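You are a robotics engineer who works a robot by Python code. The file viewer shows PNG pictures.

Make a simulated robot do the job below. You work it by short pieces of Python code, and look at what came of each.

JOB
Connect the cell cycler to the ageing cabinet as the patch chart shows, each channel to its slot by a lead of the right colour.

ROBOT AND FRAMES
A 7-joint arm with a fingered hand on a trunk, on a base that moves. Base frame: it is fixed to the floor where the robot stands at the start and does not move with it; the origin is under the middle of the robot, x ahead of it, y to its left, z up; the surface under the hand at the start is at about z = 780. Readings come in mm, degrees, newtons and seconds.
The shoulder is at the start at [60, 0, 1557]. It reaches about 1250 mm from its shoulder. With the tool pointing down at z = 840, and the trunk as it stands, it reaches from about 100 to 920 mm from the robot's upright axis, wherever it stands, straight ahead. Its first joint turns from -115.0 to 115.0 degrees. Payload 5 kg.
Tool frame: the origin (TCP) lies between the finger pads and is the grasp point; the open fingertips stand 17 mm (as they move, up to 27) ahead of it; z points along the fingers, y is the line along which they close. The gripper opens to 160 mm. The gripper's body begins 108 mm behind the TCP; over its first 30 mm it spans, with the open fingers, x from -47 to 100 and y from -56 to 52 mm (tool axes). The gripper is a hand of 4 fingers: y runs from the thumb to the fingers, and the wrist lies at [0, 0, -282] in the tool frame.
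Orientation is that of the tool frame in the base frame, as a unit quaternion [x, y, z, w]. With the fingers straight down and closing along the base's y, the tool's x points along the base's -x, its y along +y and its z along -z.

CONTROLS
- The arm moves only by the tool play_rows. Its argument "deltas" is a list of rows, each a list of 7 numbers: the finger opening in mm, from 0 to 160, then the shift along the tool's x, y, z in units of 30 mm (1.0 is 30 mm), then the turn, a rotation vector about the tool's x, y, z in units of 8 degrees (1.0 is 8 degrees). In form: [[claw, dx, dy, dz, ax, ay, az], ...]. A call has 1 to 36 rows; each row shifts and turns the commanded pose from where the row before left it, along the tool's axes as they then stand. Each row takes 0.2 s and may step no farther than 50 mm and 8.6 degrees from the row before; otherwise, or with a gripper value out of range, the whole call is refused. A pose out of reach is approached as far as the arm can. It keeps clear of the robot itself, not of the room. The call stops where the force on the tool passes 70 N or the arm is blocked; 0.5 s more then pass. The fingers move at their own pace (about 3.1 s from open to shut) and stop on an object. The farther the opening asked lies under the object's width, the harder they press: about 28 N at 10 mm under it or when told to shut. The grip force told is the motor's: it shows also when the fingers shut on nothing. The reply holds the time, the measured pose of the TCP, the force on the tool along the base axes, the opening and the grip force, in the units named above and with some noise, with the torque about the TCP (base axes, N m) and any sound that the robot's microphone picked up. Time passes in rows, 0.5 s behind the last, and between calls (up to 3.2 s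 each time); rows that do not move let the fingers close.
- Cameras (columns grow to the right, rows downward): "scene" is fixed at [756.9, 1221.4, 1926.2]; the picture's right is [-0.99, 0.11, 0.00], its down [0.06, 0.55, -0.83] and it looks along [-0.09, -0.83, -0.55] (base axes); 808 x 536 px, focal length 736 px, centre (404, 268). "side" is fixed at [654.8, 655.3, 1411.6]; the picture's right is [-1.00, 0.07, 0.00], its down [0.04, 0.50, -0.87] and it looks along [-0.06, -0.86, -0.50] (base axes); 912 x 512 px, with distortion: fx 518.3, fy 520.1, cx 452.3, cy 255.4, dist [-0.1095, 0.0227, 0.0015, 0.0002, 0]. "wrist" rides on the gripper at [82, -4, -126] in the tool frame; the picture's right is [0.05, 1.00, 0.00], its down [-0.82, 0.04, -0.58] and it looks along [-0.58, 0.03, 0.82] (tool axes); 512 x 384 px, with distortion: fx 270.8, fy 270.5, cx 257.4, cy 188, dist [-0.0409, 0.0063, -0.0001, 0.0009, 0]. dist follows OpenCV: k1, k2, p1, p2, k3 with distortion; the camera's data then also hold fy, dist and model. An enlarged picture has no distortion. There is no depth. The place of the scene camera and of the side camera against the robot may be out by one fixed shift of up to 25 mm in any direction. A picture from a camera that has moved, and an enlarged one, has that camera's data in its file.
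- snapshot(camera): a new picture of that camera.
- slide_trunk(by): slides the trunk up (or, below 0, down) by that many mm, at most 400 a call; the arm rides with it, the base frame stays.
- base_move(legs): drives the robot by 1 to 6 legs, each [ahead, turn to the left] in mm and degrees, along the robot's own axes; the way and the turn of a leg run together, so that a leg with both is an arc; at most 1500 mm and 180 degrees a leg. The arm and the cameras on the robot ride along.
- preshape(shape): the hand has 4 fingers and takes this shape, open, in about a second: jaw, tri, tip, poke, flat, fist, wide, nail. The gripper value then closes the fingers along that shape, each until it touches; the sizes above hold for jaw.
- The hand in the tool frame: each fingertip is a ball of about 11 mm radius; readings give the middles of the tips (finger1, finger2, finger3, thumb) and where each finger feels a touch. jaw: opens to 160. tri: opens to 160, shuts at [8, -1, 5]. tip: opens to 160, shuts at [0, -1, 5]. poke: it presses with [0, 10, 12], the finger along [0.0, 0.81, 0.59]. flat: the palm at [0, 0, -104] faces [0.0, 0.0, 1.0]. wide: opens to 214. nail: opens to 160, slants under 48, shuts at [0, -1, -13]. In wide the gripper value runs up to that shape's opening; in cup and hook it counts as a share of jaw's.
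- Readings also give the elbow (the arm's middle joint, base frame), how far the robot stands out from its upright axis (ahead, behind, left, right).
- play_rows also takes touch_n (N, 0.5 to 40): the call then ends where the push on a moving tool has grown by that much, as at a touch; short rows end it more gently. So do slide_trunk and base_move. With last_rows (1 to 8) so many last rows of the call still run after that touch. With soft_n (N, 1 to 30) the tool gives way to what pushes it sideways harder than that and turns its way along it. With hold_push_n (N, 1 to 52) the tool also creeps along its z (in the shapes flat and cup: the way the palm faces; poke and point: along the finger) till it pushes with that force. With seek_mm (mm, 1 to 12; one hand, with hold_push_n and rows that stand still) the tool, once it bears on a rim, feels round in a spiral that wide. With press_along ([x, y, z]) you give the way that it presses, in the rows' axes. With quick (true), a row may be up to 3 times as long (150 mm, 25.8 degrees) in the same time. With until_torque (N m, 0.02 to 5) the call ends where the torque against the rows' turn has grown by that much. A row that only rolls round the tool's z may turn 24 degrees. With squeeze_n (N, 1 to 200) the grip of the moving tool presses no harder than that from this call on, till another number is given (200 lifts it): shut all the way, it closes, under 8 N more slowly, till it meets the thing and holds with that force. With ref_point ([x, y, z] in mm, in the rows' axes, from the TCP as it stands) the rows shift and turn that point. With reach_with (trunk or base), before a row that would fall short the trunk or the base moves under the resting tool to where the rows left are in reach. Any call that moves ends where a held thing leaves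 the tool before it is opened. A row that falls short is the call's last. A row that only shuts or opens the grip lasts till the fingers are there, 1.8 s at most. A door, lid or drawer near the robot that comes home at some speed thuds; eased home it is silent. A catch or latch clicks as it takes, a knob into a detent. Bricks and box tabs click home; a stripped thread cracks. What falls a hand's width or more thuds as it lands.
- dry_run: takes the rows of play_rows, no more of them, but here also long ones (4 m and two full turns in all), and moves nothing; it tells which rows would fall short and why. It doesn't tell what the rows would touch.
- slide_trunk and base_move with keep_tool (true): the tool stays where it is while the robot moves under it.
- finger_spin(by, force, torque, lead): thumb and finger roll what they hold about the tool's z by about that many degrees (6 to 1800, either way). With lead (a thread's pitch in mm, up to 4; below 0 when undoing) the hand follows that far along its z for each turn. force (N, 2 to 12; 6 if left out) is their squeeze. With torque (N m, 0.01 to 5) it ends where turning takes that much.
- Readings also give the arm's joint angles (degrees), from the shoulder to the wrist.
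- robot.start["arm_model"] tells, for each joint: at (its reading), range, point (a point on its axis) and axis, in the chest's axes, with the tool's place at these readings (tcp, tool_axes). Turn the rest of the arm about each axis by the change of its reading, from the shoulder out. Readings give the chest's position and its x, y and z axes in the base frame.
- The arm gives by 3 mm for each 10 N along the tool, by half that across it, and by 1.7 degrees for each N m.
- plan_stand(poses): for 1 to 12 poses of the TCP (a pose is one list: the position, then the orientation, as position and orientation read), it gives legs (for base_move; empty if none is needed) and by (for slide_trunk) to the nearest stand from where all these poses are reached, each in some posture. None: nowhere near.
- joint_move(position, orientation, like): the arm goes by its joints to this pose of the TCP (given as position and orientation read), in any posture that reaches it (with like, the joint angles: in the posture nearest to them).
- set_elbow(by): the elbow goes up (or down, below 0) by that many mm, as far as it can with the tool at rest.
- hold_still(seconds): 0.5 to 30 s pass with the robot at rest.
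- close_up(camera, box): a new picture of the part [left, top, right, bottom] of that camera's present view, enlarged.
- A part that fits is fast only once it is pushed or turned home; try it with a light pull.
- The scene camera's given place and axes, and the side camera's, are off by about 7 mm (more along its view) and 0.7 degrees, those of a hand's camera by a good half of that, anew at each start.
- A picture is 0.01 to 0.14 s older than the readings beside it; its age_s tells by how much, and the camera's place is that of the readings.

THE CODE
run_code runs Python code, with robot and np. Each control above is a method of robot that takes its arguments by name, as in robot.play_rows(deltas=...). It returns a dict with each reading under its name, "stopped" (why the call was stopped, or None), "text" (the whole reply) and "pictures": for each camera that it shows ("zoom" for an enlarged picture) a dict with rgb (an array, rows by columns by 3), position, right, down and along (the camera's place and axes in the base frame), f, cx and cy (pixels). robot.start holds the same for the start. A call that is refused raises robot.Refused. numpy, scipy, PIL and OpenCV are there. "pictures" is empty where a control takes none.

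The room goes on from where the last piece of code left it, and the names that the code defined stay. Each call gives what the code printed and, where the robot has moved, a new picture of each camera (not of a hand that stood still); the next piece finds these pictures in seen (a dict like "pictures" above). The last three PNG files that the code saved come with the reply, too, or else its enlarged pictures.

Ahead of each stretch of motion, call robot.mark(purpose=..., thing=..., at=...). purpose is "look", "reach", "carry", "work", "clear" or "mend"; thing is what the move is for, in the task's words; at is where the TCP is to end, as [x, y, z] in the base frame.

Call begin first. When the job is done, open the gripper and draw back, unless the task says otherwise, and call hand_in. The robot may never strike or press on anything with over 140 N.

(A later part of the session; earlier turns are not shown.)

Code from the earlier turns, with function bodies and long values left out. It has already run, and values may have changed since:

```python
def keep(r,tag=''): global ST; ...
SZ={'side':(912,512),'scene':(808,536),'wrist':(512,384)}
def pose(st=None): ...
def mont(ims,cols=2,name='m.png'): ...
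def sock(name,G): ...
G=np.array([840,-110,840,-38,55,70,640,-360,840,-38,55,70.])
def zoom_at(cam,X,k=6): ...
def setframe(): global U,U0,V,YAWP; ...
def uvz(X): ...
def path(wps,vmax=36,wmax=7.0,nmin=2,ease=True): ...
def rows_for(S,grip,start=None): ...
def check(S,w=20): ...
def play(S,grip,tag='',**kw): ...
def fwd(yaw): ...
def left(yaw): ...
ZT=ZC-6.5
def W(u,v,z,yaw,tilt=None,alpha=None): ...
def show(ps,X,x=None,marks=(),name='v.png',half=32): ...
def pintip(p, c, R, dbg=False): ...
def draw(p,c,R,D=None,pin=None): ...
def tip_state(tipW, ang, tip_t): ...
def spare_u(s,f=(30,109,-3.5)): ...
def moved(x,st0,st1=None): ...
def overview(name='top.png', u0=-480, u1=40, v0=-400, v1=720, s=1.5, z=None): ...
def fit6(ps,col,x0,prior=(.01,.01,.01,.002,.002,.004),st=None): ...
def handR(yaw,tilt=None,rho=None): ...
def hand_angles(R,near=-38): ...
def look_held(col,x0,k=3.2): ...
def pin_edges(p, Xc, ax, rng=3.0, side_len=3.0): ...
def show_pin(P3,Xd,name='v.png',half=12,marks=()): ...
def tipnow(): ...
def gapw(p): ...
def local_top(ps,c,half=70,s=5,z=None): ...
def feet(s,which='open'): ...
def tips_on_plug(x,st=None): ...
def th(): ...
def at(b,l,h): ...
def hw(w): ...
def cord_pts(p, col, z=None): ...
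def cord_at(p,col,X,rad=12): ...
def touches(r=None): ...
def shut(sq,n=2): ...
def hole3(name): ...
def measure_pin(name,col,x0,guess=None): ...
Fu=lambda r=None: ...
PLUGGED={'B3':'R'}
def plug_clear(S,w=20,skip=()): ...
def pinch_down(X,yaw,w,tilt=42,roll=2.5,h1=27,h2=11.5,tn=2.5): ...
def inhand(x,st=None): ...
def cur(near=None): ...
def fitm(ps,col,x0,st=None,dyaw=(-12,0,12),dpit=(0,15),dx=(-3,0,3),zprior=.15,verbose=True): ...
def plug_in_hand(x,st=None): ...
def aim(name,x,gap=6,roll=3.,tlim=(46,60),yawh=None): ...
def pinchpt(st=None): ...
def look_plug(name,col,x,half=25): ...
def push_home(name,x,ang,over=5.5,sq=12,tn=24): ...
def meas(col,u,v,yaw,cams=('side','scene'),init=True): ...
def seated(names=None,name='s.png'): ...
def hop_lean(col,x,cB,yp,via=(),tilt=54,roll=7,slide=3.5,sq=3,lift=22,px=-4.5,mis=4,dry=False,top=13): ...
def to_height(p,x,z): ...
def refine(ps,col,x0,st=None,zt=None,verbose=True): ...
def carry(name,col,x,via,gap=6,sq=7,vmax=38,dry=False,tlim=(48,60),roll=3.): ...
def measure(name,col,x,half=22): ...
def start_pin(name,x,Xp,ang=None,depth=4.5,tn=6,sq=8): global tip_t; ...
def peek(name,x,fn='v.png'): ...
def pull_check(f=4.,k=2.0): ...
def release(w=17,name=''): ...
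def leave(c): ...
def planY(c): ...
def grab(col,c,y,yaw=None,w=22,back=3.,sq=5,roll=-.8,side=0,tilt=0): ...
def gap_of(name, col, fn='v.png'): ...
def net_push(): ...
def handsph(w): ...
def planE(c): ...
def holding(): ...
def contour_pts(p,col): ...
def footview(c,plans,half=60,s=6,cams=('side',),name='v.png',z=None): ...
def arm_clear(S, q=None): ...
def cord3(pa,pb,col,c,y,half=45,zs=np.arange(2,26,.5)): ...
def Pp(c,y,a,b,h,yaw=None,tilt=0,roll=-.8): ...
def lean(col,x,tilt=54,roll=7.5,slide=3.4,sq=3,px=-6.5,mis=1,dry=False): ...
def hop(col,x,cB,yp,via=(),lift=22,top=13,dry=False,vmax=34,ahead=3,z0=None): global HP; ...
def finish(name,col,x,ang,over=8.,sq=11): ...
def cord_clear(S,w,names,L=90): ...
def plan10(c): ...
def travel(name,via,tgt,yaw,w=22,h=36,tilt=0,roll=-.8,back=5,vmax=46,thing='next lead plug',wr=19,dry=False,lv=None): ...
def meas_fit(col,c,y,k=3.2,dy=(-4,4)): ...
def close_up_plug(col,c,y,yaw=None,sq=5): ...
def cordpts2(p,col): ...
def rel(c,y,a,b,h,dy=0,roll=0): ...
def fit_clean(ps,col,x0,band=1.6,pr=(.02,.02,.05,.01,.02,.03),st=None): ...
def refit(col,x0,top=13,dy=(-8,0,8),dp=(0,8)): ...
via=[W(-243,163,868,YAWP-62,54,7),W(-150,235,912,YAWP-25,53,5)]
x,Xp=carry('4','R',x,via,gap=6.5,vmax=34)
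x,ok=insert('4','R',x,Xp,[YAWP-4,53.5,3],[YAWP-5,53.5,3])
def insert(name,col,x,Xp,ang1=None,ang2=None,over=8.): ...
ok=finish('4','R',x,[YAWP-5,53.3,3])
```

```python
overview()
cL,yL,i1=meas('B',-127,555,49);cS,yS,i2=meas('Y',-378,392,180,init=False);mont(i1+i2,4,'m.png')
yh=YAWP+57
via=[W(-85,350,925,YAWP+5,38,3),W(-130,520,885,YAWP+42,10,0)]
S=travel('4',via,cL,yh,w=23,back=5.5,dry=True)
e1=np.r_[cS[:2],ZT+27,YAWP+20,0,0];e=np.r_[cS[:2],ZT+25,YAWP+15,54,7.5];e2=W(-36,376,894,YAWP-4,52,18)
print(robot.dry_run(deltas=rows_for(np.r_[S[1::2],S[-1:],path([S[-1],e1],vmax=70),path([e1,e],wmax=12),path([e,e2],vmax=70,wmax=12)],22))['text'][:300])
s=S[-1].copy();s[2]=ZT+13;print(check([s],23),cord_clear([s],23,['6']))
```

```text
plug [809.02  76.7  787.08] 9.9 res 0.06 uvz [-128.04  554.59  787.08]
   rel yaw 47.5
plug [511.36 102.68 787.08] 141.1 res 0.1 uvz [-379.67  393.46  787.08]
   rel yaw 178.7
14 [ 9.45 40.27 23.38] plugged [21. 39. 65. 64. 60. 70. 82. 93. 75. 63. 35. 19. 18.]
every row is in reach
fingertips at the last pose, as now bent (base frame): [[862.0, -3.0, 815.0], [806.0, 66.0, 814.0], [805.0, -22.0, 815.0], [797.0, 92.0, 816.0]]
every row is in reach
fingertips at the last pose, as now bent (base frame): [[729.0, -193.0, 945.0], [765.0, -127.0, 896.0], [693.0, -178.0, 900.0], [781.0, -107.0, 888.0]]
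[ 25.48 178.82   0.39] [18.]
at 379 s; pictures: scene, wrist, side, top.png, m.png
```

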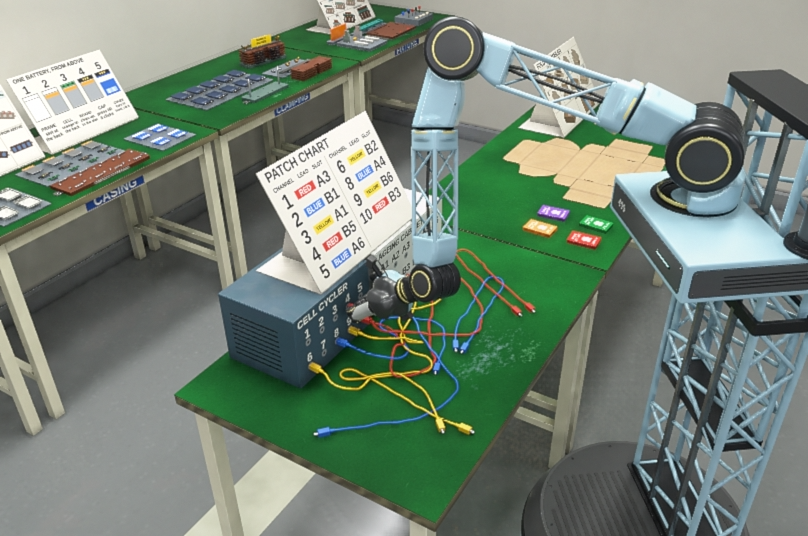

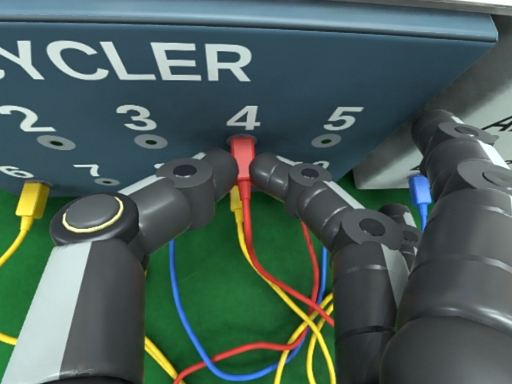

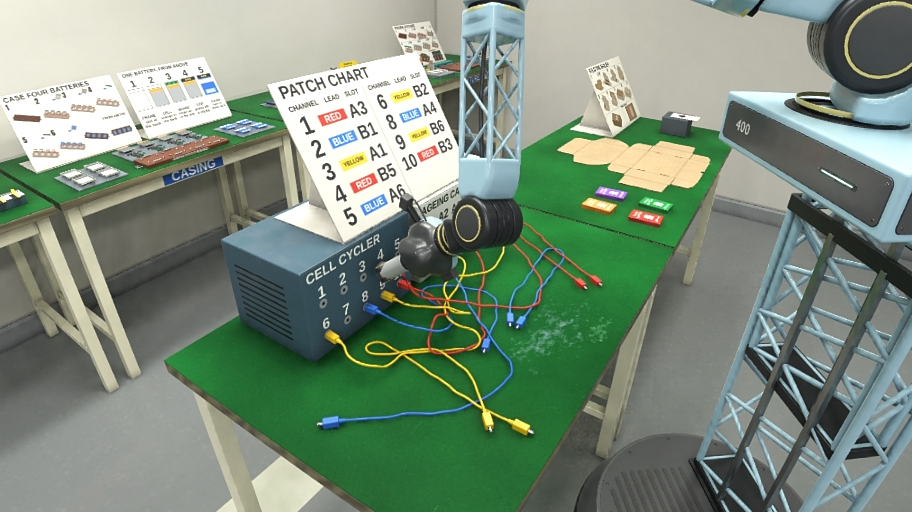

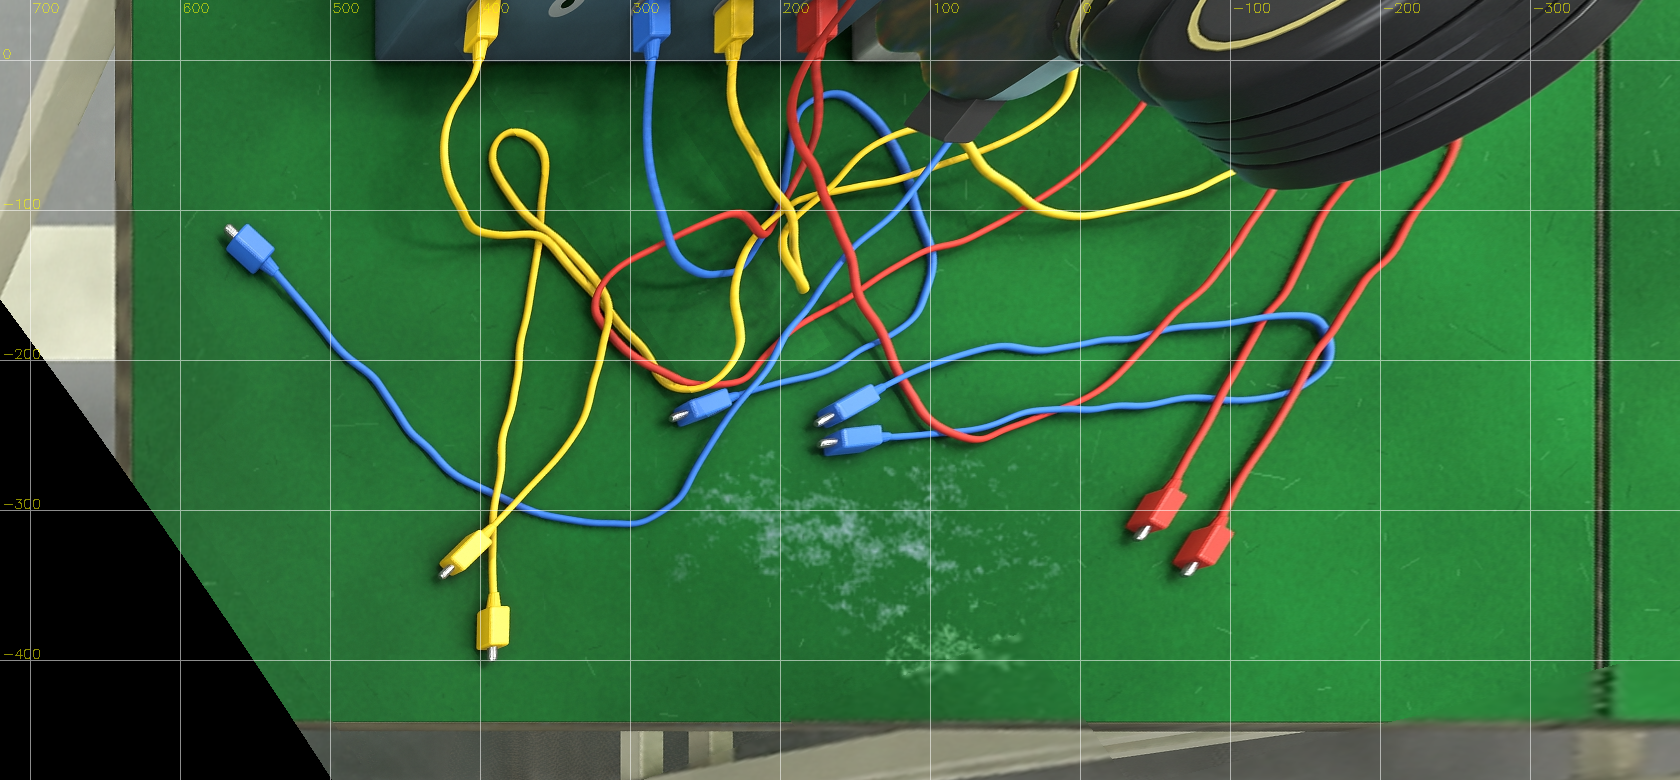

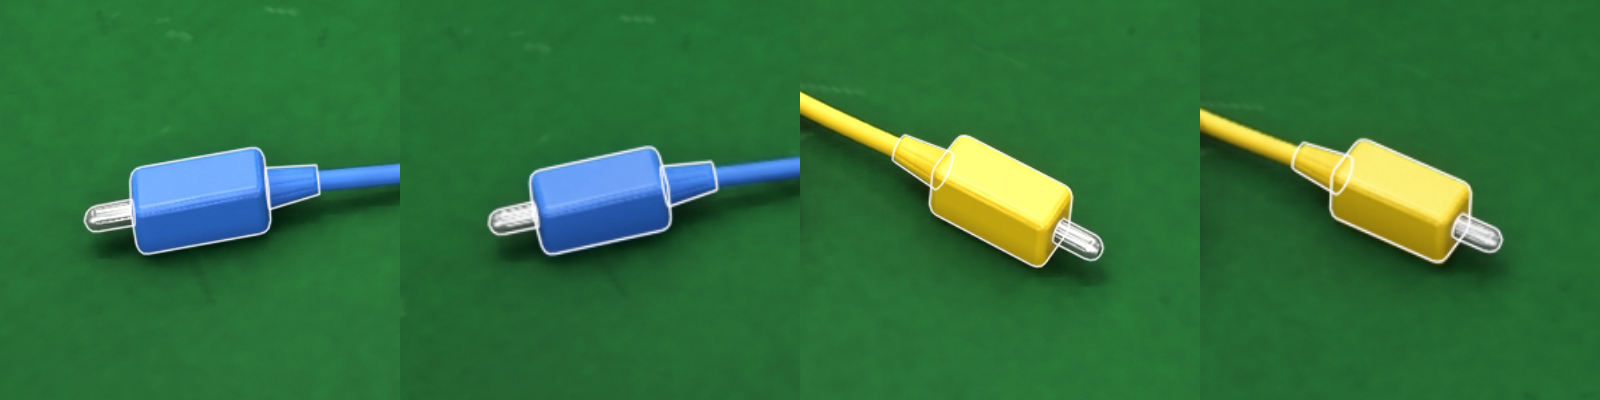

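```python
r=travel('4',via,cL,yh,w=23,back=5.5,thing='blue lead plug')
if r:
    cA,yA,ims=meas('B',*uvz(cL)[:2],48,cams=('wrist',),init=False);mont(ims,1,'m.png')
    assert np.linalg.norm(cA-cL)<5
    X=cA-fwd(yA)*5.5-left(yh)*.8;robot.mark(purpose='reach',thing='blue lead plug',at=[X[0],X[1],ZT+18])
    r=pinch_down(X,yh,23,0,-.8,h1=27,h2=9,tn=2.5)
    if cur(yA)[2]-ZT<16: xA=close_up_plug('B',cA,yA,yh)
```

```text
14 [ 9.45 40.27 23.38] plugged [21. 39. 65. 64. 60. 70. 82. 93. 75. 63. 35. 19. 18.]
t 381.3 stopped: None | pinch [ 721.07 -213.32  893.49  -42.32   53.17    2.95] uvz [-20.67 271.17 893.49] | F [0.4, -0.1, 0.4] T [-0.02, 0.0, -0.01] | w 18.4 0.1 | q [26.5, 69.1, 21.6, 116.5, 35.6, -67.3, 68.9]
    fingertips: [[29.7, 122.8, -12.8], [0.3, 20.2, 6.5], [-29.7, 123.6, -13.3], [0.2, -21.3, 4.3]]
    joints allow a turn about the tool's z of: [150.0, -320.0]
t 384.7 stopped: None | pinch [804.37  74.63 816.9   19.45  -0.17  -0.38] uvz [-130.45  550.1   816.9 ] | F [-0.4, -0.1, 0.1] T [-0.01, 0.01, -0.02] | w 22.1 0.0 | q [19.7, 79.9, 40.7, 80.1, 115.7, -45.0, -64.6]
    fingertips: [[30.1, 124.7, -14.5], [-0.1, 22.2, 6.0], [-29.5, 125.0, -14.5], [0.0, -23.7, 5.5]]
    joints allow a turn about the tool's z of: [260.0, -110.0]
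plug [806.81  75.91 787.08] 10.0 res 0.02 uvz [-129.31  552.61  787.08]
   rel yaw 47.6
t 386.7 stopped: stopped in row 7: the force on the tool changed by as much as was asked; the commanded pose now lies on the row's line, as far along as the tool got | pinch [800.9   74.48 793.9   19.45   0.27  -0.88] uvz [-133.12  547.87  793.9 ] | F [-0.2, 0.6, 1.2] T [0.04, 0.0, 0.02] | w 22.6 0.1 | q [19.6, 81.8, 40.2, 79.2, 114.8, -43.7, -64.5]
    fingertips: [[30.1, 124.7, -14.5], [-0.1, 22.2, 6.0], [-29.5, 125.0, -14.5], [0.1, -24.3, 4.2]]
    touch: [-, -, -, [-3.2, -27.3, 18.7]]
    joints allow a turn about the tool's z of: [260.0, -110.0]
   tip heights [31.23 12.18 30.95 14.69]
t 388.4 stopped: None | pinch [800.99  75.29 794.3   19.45   0.29  -1.  ] uvz [-133.54  548.57  794.3 ] | F [-1.0, 1.7, 2.9] T [0.11, 0.01, 0.0] | w 9.2 5.2 | q [19.7, 81.9, 40.3, 79.1, 114.9, -43.7, -64.7]
    mean force: [-1.14, 1.46, 2.74]
    fingertips: [[30.2, 108.5, -2.0], [-0.4, 15.3, 6.1], [-29.1, 107.7, -2.1], [0.0, -17.5, 3.7]]
    touch: [-, [0.4, 7.7, 6.2], -, [-1.7, -12.9, 11.2]]
    joints allow a turn about the tool's z of: [260.0, -110.0]
   tip heights [19.18 12.55 19.   15.52]
holding True
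refined [-127.75  554.16  787.08] above flat 0.0 yaw,pitch,roll [50.1  2.1 -0.2] pin score 1.0
finger, thumb in plug frame [ -6.3  -14.38   6.25] [-9.78 18.17  9.45] mid [-8.04  1.89  7.85]
mismatch -7.0
at 388 s; pictures: scene, wrist, side, m.png, v.png
```

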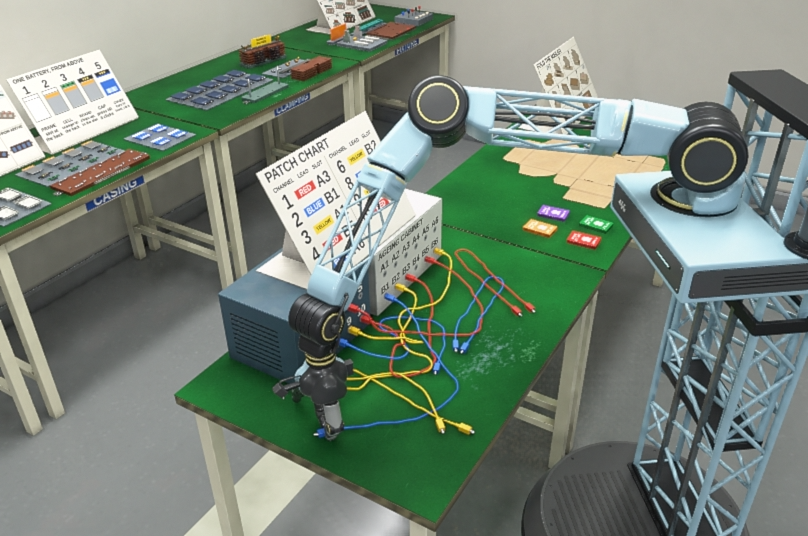

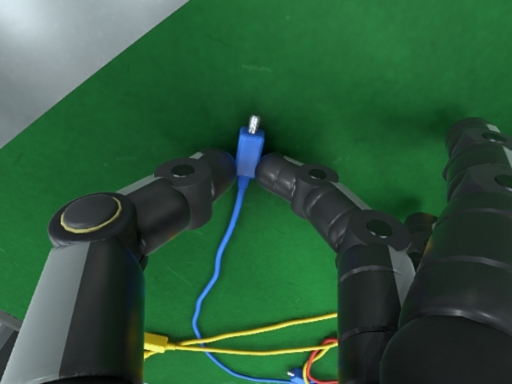

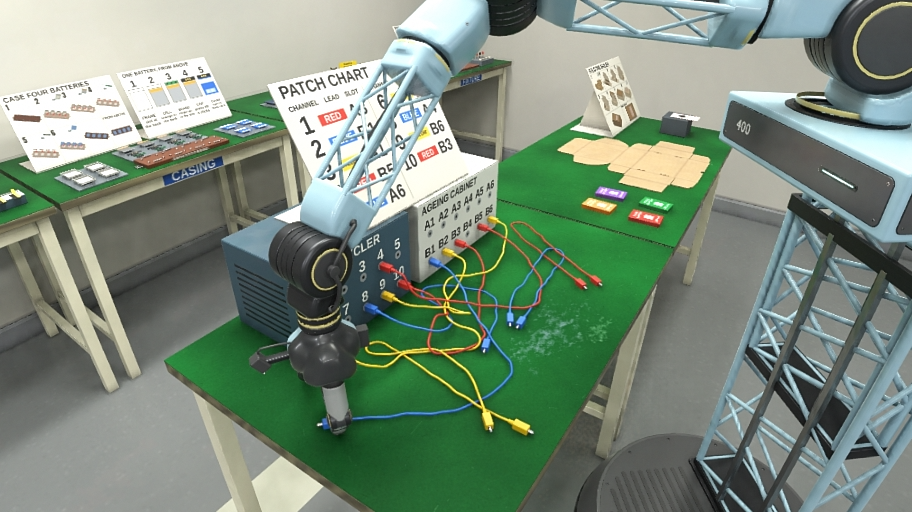

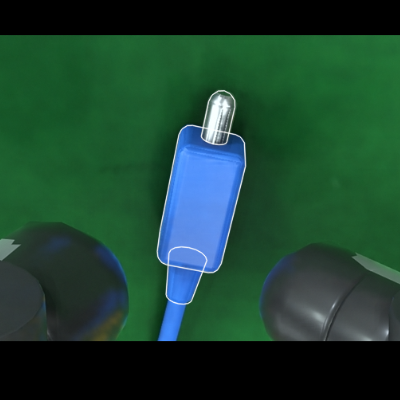

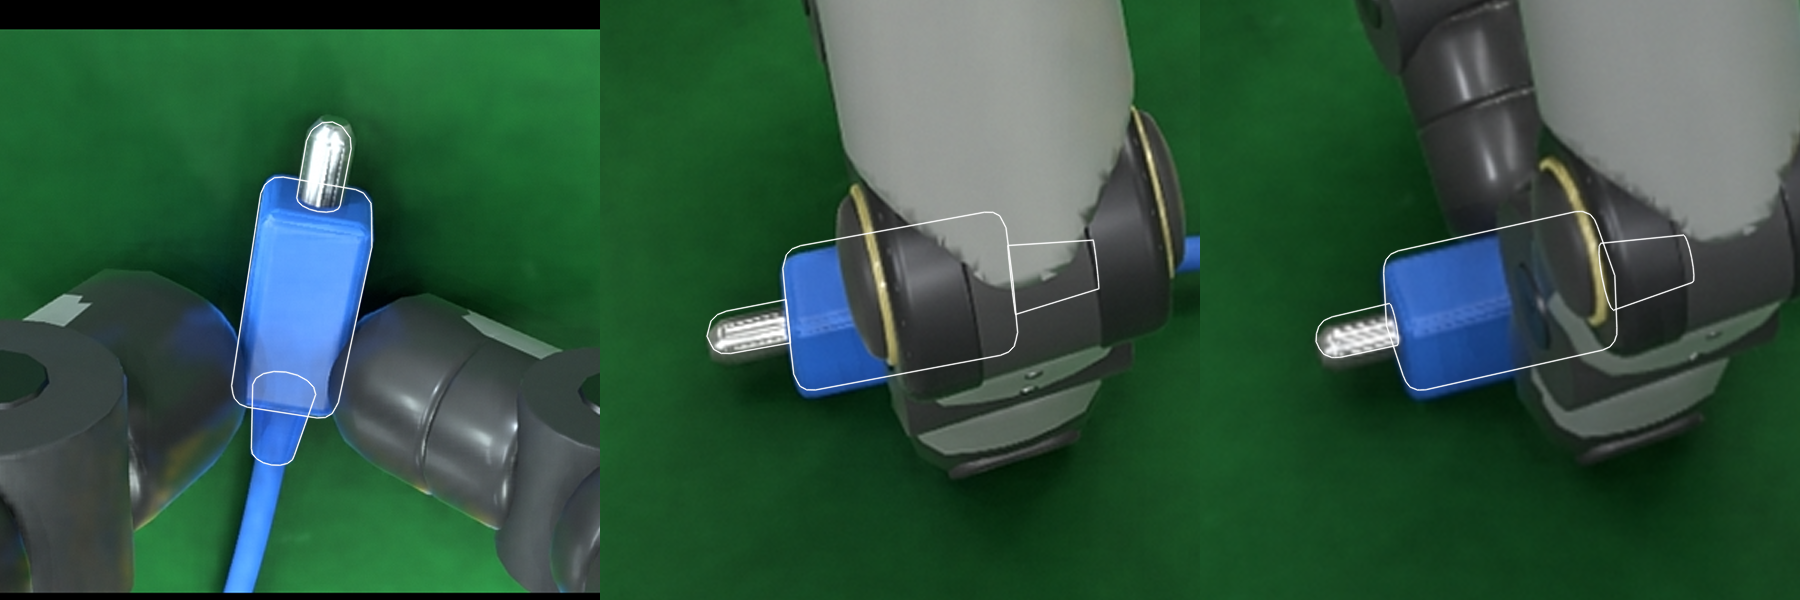

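```python
xA[4:]=0;c=cur(xA[3]);y=c[3];Z0=c[2];st0=ST
r=play(np.array([rel(c,y,-1,0,2,0,-.5),rel(c,y,-3,0,5,-1,0),rel(c,y,-6,0,9,-2,0)]),0,'lift',squeeze_n=5) if robot.mark(purpose='carry',thing='blue lead plug, to rest on another plug to lean the hand',at=[cS[0],cS[1],ZT+32]) or True else None
print(holding());x=moved(xA,st0);x=refit('B',x,dy=(-4,4),dp=(-8,0));print('mismatch',x[3]-cur(y)[3])
```

```text
t 389.4 stopped: None | pinch [795.48  72.19 802.1   17.14  -0.24   0.08] uvz [-136.01  542.74  802.1 ] | F [0.3, 0.5, 0.2] T [-0.01, -0.04, 0.01] | w 9.4 5.0 | q [19.4, 80.4, 39.5, 80.7, 114.8, -43.8, -61.2]
    fingertips: [[29.2, 100.8, 2.3], [-0.4, 15.3, 6.1], [-30.1, 100.0, 1.7], [0.0, -17.5, 3.7]]
    touch: [-, [1.9, 6.8, 5.5], -, [-1.2, -6.3, 5.2]]
    joints allow a turn about the tool's z of: [260.0, -110.0]
True
refined [-131.53  546.77  794.84] above flat 7.8 yaw,pitch,roll [48.2  1.8 -1. ] pin score 1.0
finger, thumb in plug frame [ -4.45 -14.7    6.26] [-7.69 17.89  9.3 ] mid [-6.07  1.59  7.78]
mismatch -6.508554698509146
at 389 s; pictures: scene, wrist, side, v.png
```

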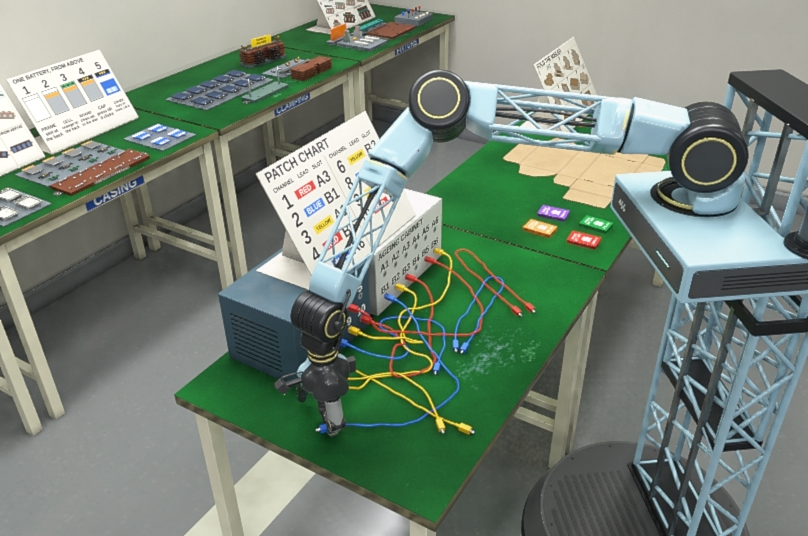

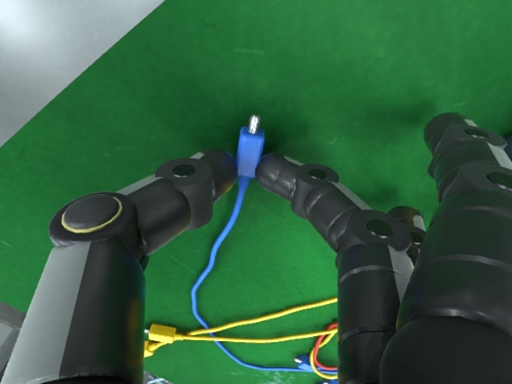

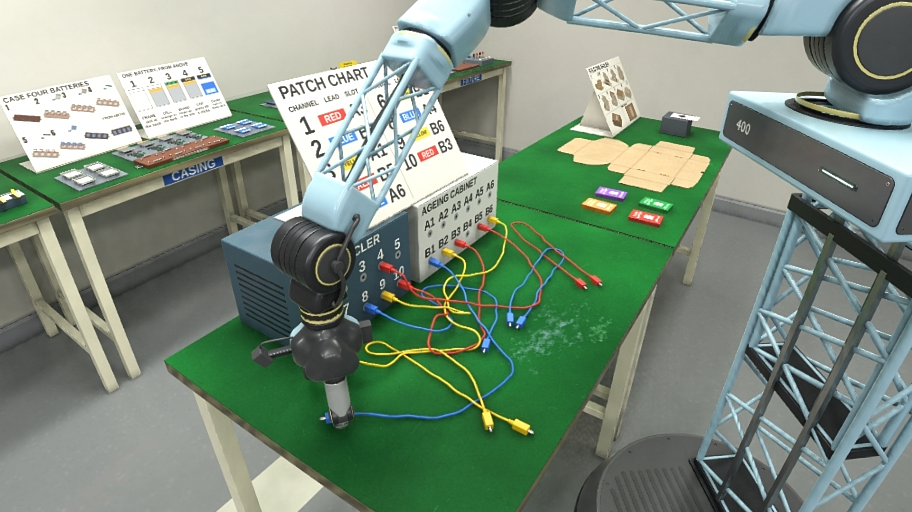

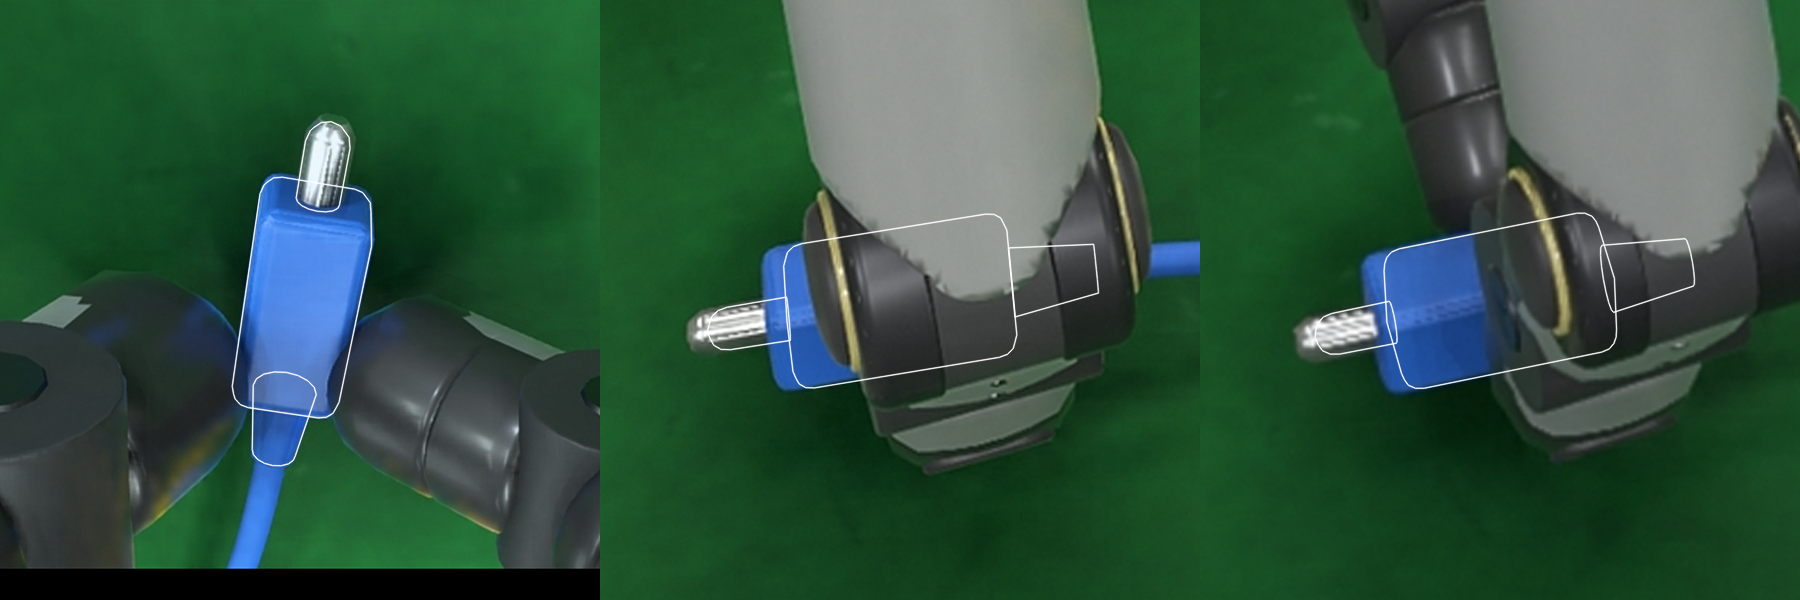

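```python
tp,tR=pose()
for i in range(4):
    r=robot.snapshot(camera='wrist');p=r['pictures']['wrist'];print(tR.T@(np.array(p['position'])-tp),r.get('position'),ST['position'])
```

```text
[  80.99   -3.26 -126.65] None [795.5, 72.2, 807.3]
[  80.99   -3.26 -126.65] None [795.5, 72.2, 807.3]
[  80.99   -3.26 -126.65] None [795.5, 72.2, 807.3]
[  80.99   -3.26 -126.65] None [795.5, 72.2, 807.3]
at 389 s; pictures: none, as the robot has not moved
```

```python
def walk(o,depth=0):
    if isinstance(o,dict) and 'rgb' in o and o.get('cam')=='wrist' and 'st' in o: yield o
    elif isinstance(o,(list,tuple)) and depth<3:
        for e in o[:200]: yield from walk(e,depth+1)
    elif isinstance(o,dict) and depth<3 and 'rgb' not in o:
        for e in list(o.values())[:200]: yield from walk(e,depth+1)
M={}
for k_,v_ in list(globals().items()):
    if k_ in('LOG',) or k_.startswith('_'): continue
    for p in walk(v_):
        if 'big' in p and False: continue
        tp,tR=pose(p['st']);M[p['st']['clock']]=(tR.T@(np.array(p['position'])-tp),k_,np.array([tR.T@np.array(p[a]) for a in('right','down','along')]),p['cx'],p['f'])
for t_,(a,k_,R_,cx,f_) in sorted(M.items()): print(t_,k_,a.round(1),R_[2].round(3),R_[0].round(3))
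```

```text
0.9 PZ [  84.    -5.1 -125. ] [-0.58  0.03  0.82] [ 0.05  1.   -0.  ]
8.0 data [  80.3   -4.7 -126.7] [-0.58  0.03  0.82] [ 0.06  1.   -0.  ]
11.3 OBS [  82.8   -3.1 -125.7] [-0.57  0.03  0.82] [0.05 1.   0.  ]
26.1 pb [  83.    -2.8 -126.4] [-0.58  0.03  0.82] [0.05 1.   0.  ]
36.8 data [  81.8   -5.  -125.7] [-0.57  0.03  0.82] [0.05 1.   0.  ]
45.5 use [  83.2   -4.  -126.4] [-0.58  0.03  0.82] [ 0.05  1.   -0.  ]
67.8 pB [  81.7   -3.3 -125.7] [-0.58  0.03  0.82] [ 0.05  1.   -0.  ]
78.1 pT [  81.7   -3.  -125.9] [-0.58  0.03  0.82] [ 0.05  1.   -0.  ]
85.6 wv [  82.1   -4.2 -123.6] [-0.58  0.03  0.82] [0.05 1.   0.  ]
104.1 pA [  82.    -3.  -125.4] [-0.58  0.03  0.81] [ 0.05  1.   -0.  ]
324.1 ps [  82.9   -4.3 -124.2] [-0.58  0.03  0.81] [0.05 1.   0.  ]
333.8 p2 [  82.6   -5.7 -124.9] [-0.58  0.03  0.82] [0.05 1.   0.  ]
356.0 p1 [  81.9   -2.7 -126.1] [-0.58  0.03  0.82] [0.05 1.   0.  ]
358.4 pv [  83.2   -4.4 -124.7] [-0.58  0.03  0.82] [0.06 1.   0.  ]
363.1 P3 [  82.5   -2.4 -124.7] [-0.58  0.03  0.81] [0.05 1.   0.  ]
at 389 s; pictures: none, as the robot has not moved
```

```python
MNT=np.array([82.2,-3.9,-125.6]);A_=np.mean([m[2] for m in M.values()],0);u_,_,vt_=np.linalg.svd(A_);MAX=u_@vt_
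def zoom_px(cam,u,v,k=6):
    W_,H=SZ[cam];w,h=W_/k,H/k
    l=min(max(u-w/2,0),W_-w);t=min(max(v-h/2,0),H-h)
    p=robot.close_up(camera=cam,box=[int(l),int(t),int(l+w),int(t+h)])['pictures']['zoom'];p['cam']=cam;p['st']=ST
    if cam=='wrist':
        tp,tR=pose();p['position']=tp+tR@MNT
        for a,e in zip(('right','down','along'),MAX): p[a]=tR@e
    return p
x=refit('B',x,dy=(-4,4),dp=(0,));x[4:]=0
c=cur(x[3]);y=c[3];st0=ST;yp=YAWP+14;m0=x[3]-c[3]
pre=np.r_[(cS+fwd(yp)*6+left(yp)*8)[:2],Z0+38,yp-m0,0,1]
S=path([c,rel(c,y,-22,8,28,-3,2),W(-270,490,Z0+58,YAWP+36,0,2),pre],vmax=36);print(len(S),check(S),cord_clear(S,20,['6']))
t=robot.dry_run(deltas=rows_for(S,0))['text'];assert 'every row' in t,t
r=play(S,0,'hop',squeeze_n=5);print(holding());x=moved(x,st0)
P3=[zoom_at('wrist',x[:3],2.2),zoom_at('side',x[:3]-[0,0,15]),zoom_at('scene',x[:3]-[0,0,15])];show(P3,x[:3]-[0,0,8],x,half=50)
```

```text
refined [-130.84  548.47  794.84] above flat 7.8 yaw,pitch,roll [48.3  2.3 -1.1] pin score 1.0
finger, thumb in plug frame [ -6.13 -15.33   6.33] [-9.34 17.25  9.44] mid [-7.73  0.96  7.89]
11 [ 41.44 178.36  19.48] [ 14.  21.  45.  55.  78. 106. 136. 170. 204. 228. 238.]
t 392.1 stopped: None | pinch [519.97 108.43 831.7  -16.91  -0.11   0.83] uvz [-376.36  403.28  831.7 ] | F [0.8, -0.5, -0.1] T [0.0, -0.04, -0.01] | w 9.3 5.1 | q [5.0, 61.5, 19.5, 123.4, 80.8, -18.1, 31.4]
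    fingertips: [[29.2, 100.8, 2.3], [-0.4, 15.3, 6.1], [-30.1, 100.0, 1.7], [0.0, -17.5, 3.7]]
    touch: [-, [0.3, 7.5, 6.6], -, [-1.0, -6.4, 6.2]]
    joints allow a turn about the tool's z of: [150.0, -360.0]
True
at 392 s; pictures: scene, wrist, side, v.png
```

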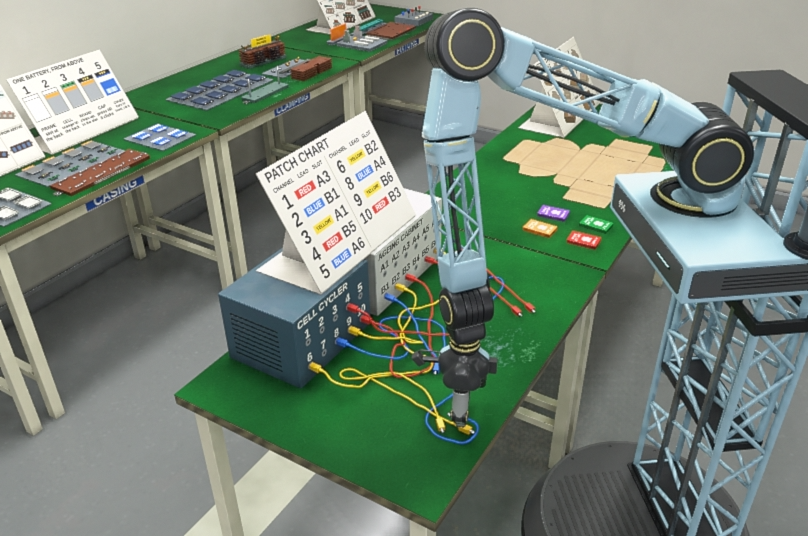

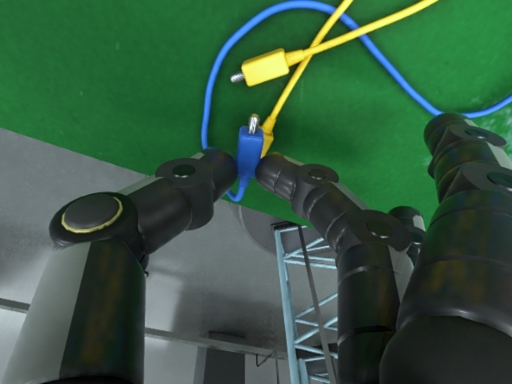

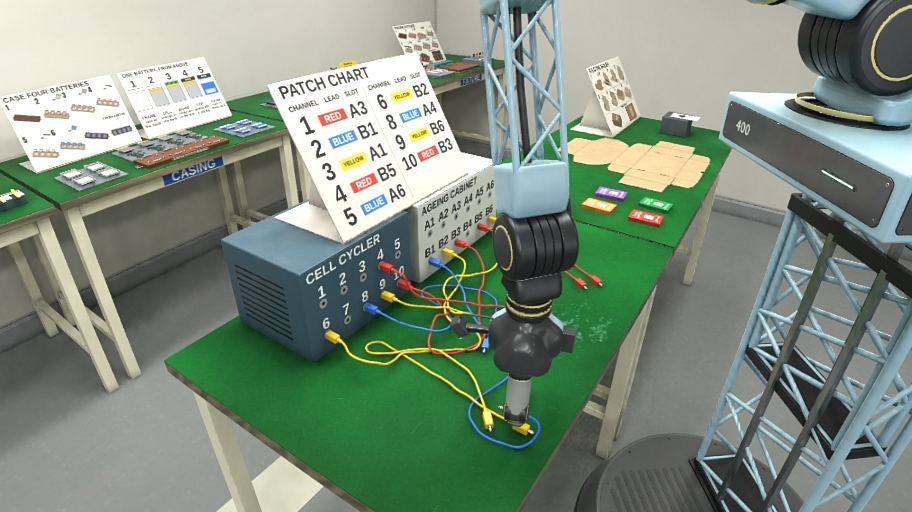

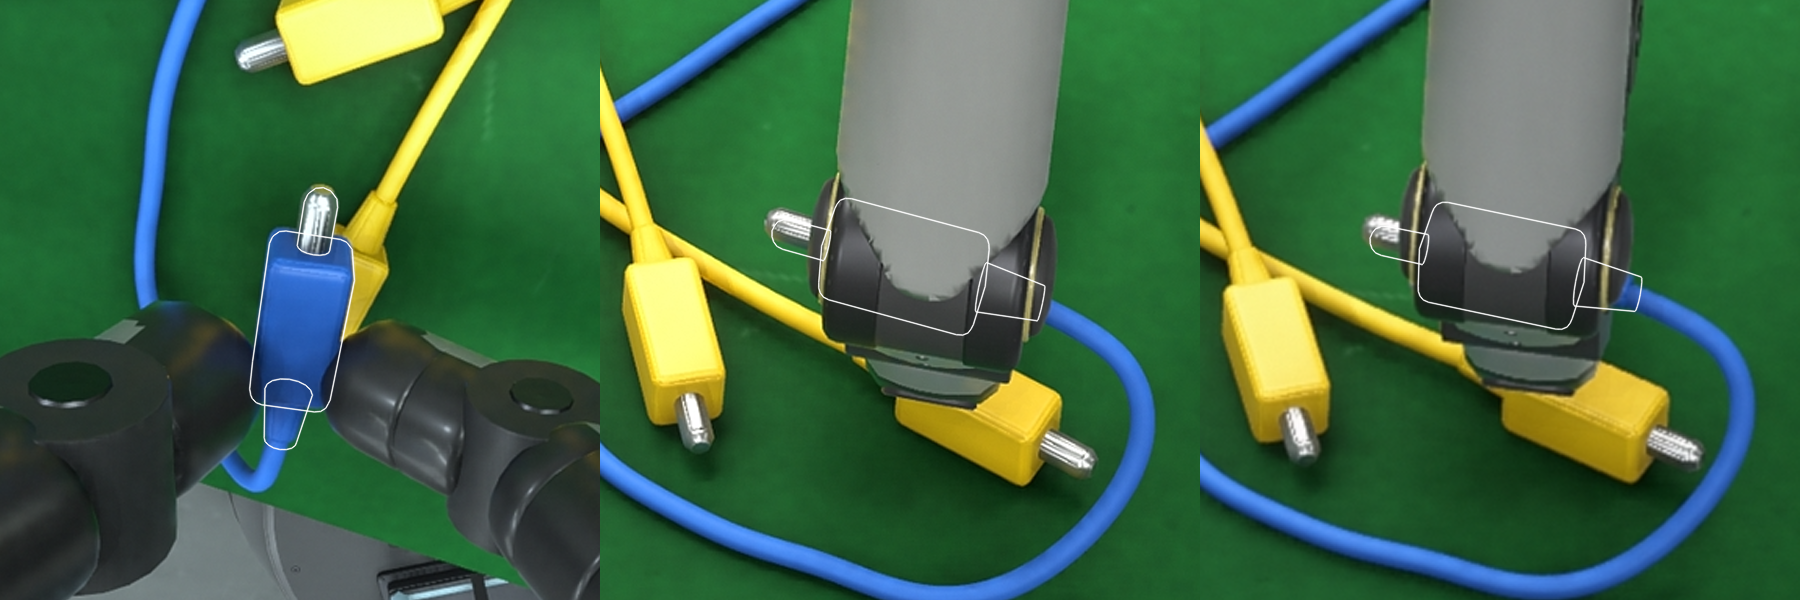

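```python
x[4:]=0
x=hop('B',x,cS+V*1.5,YAWP+11,z0=Z0,vmax=14,ahead=5)
```

```text
rows 4 clear [273.58 294.91  14.22] plugged 269.0
t 396.8 stopped: None | pinch [509.11 104.1  807.   -20.28   0.11  -0.02] uvz [-382.32  393.22  807.  ] | F [0.6, 0.4, 0.1] T [0.01, 0.02, 0.03] | w 9.3 5.3 | q [8.2, 65.4, 21.6, 123.5, 70.3, -20.9, 42.5]
    fingertips: [[29.2, 100.8, 2.3], [-0.4, 15.3, 6.1], [-30.1, 100.0, 1.7], [0.0, -17.5, 3.7]]
    touch: [-, [1.1, 6.8, 5.4], -, [-1.4, -5.0, 6.1]]
    joints allow a turn about the tool's z of: [160.0, -360.0]
   tip heights [29.34 25.51 29.82 27.93]
refined [-373.87  395.28  800.28] above flat 13.2 yaw,pitch,roll [12.9 -2.4  0.8] pin score 1.0
finger, thumb in plug frame [ -8.14 -15.34   5.68] [-10.4   17.42   7.56] mid [-9.27  1.04  6.62]
off the support (along, left) [ 0.8 -0.3] z err -0.6
at 397 s; pictures: scene, wrist, side, v.png
```

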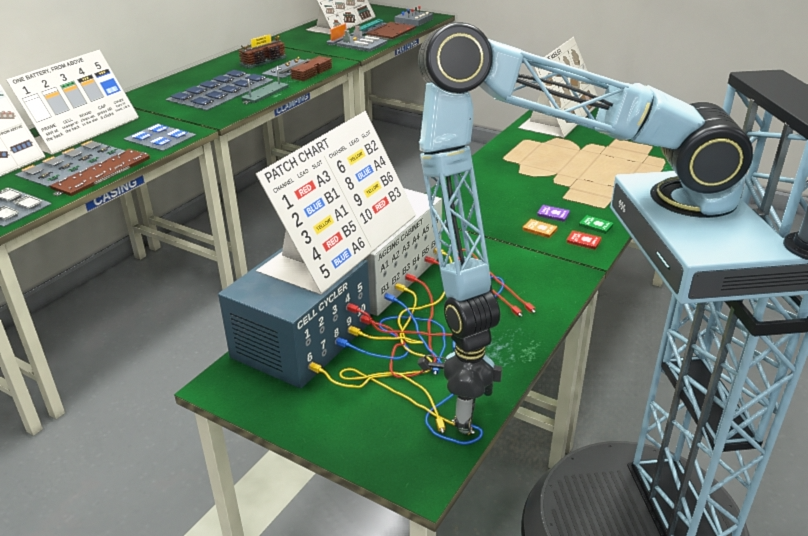

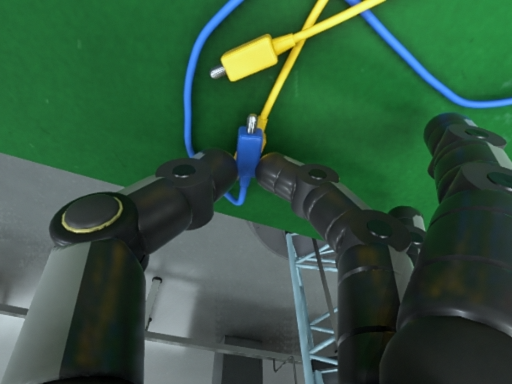

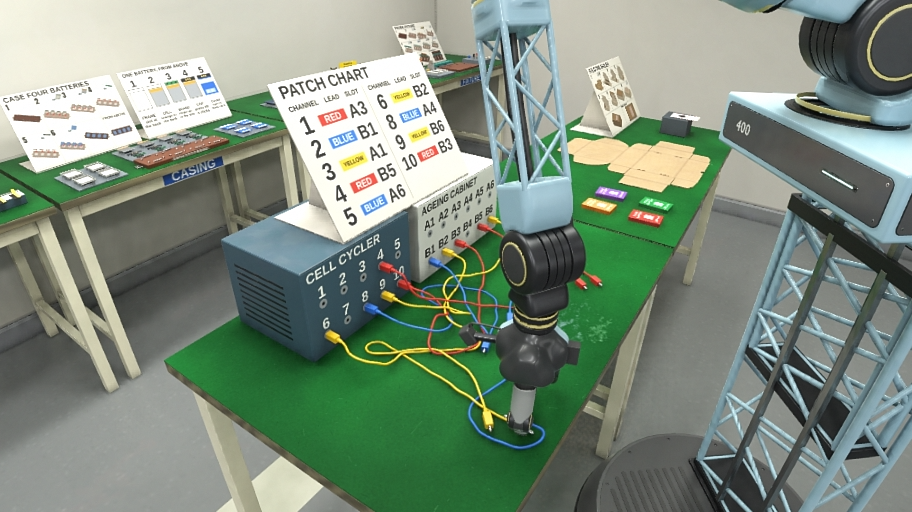

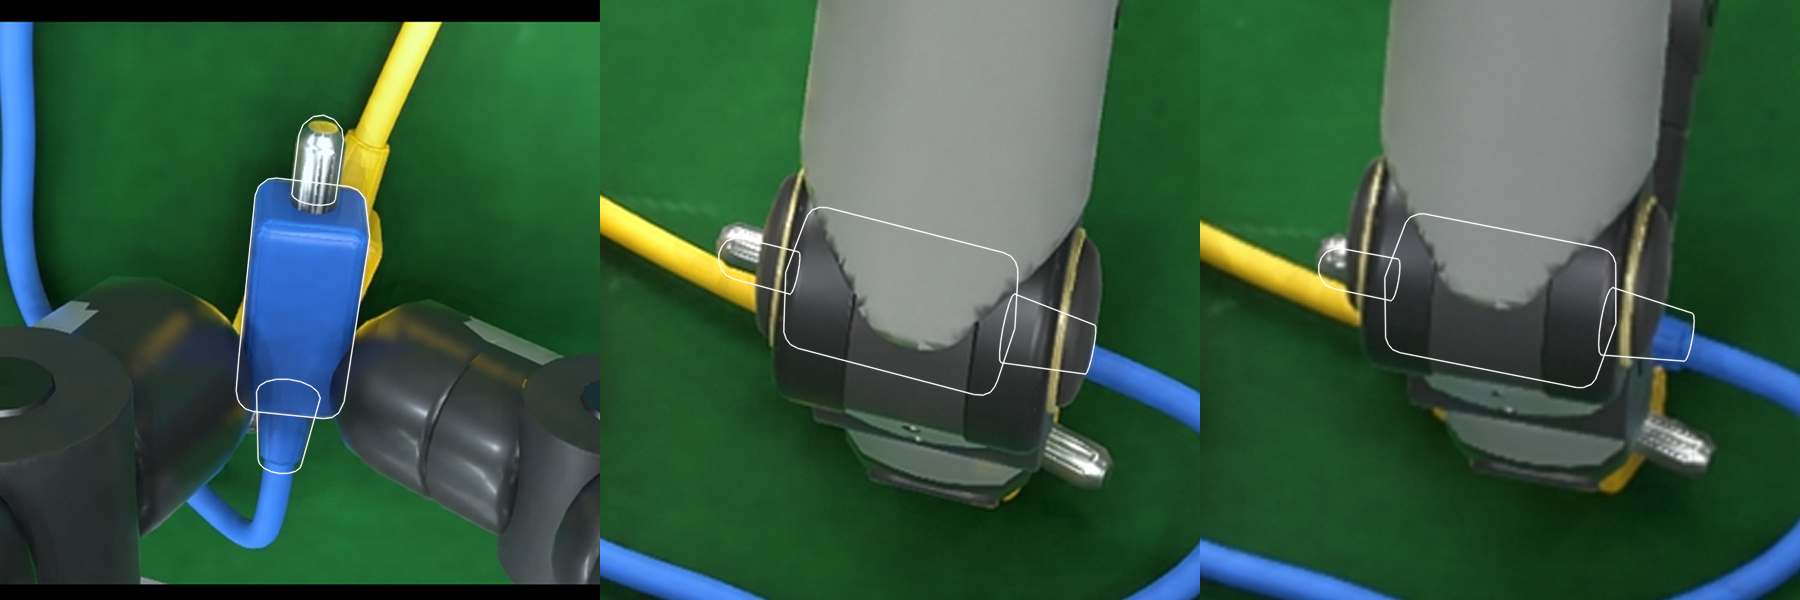

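```python
x[4:]=0
x=lean('B',x,px=-6.2,mis=1,roll=7.5,slide=3.5)
```

```text
clear [295.96 313.75   2.62] plugged 278.0
t 398.7 stopped: None | pinch [513.6  102.2  803.86 -26.1   53.91   7.24] uvz [-377.6   394.46  803.86] | F [-0.1, -0.1, 1.4] T [0.0, 0.01, 0.04] | w 9.9 3.2 | q [-10.6, 86.0, 22.9, 126.1, 47.9, -92.1, 88.1]
    fingertips: [[29.9, 110.0, -3.4], [-0.4, 15.3, 6.1], [-30.1, 110.4, -3.5], [0.1, -15.9, 4.7]]
    touch: [-, [0.1, 6.9, 4.5], -, [-0.9, -5.5, 5.1]]
    joints allow a turn about the tool's z of: [110.0, -340.0]
   tip heights [66.14 24.36 18.15 21.65]
holding True
refined [-368.37  396.3   800.28] above flat 13.2 yaw,pitch,roll [15.   8.3 -1.2] pin score 1.0
finger, thumb in plug frame [ -9.04 -14.8    5.73] [-8.42 16.35  3.54] mid [-8.73  0.78  4.64]
mismatch 3.4
at 399 s; pictures: scene, wrist, side, v.png
```

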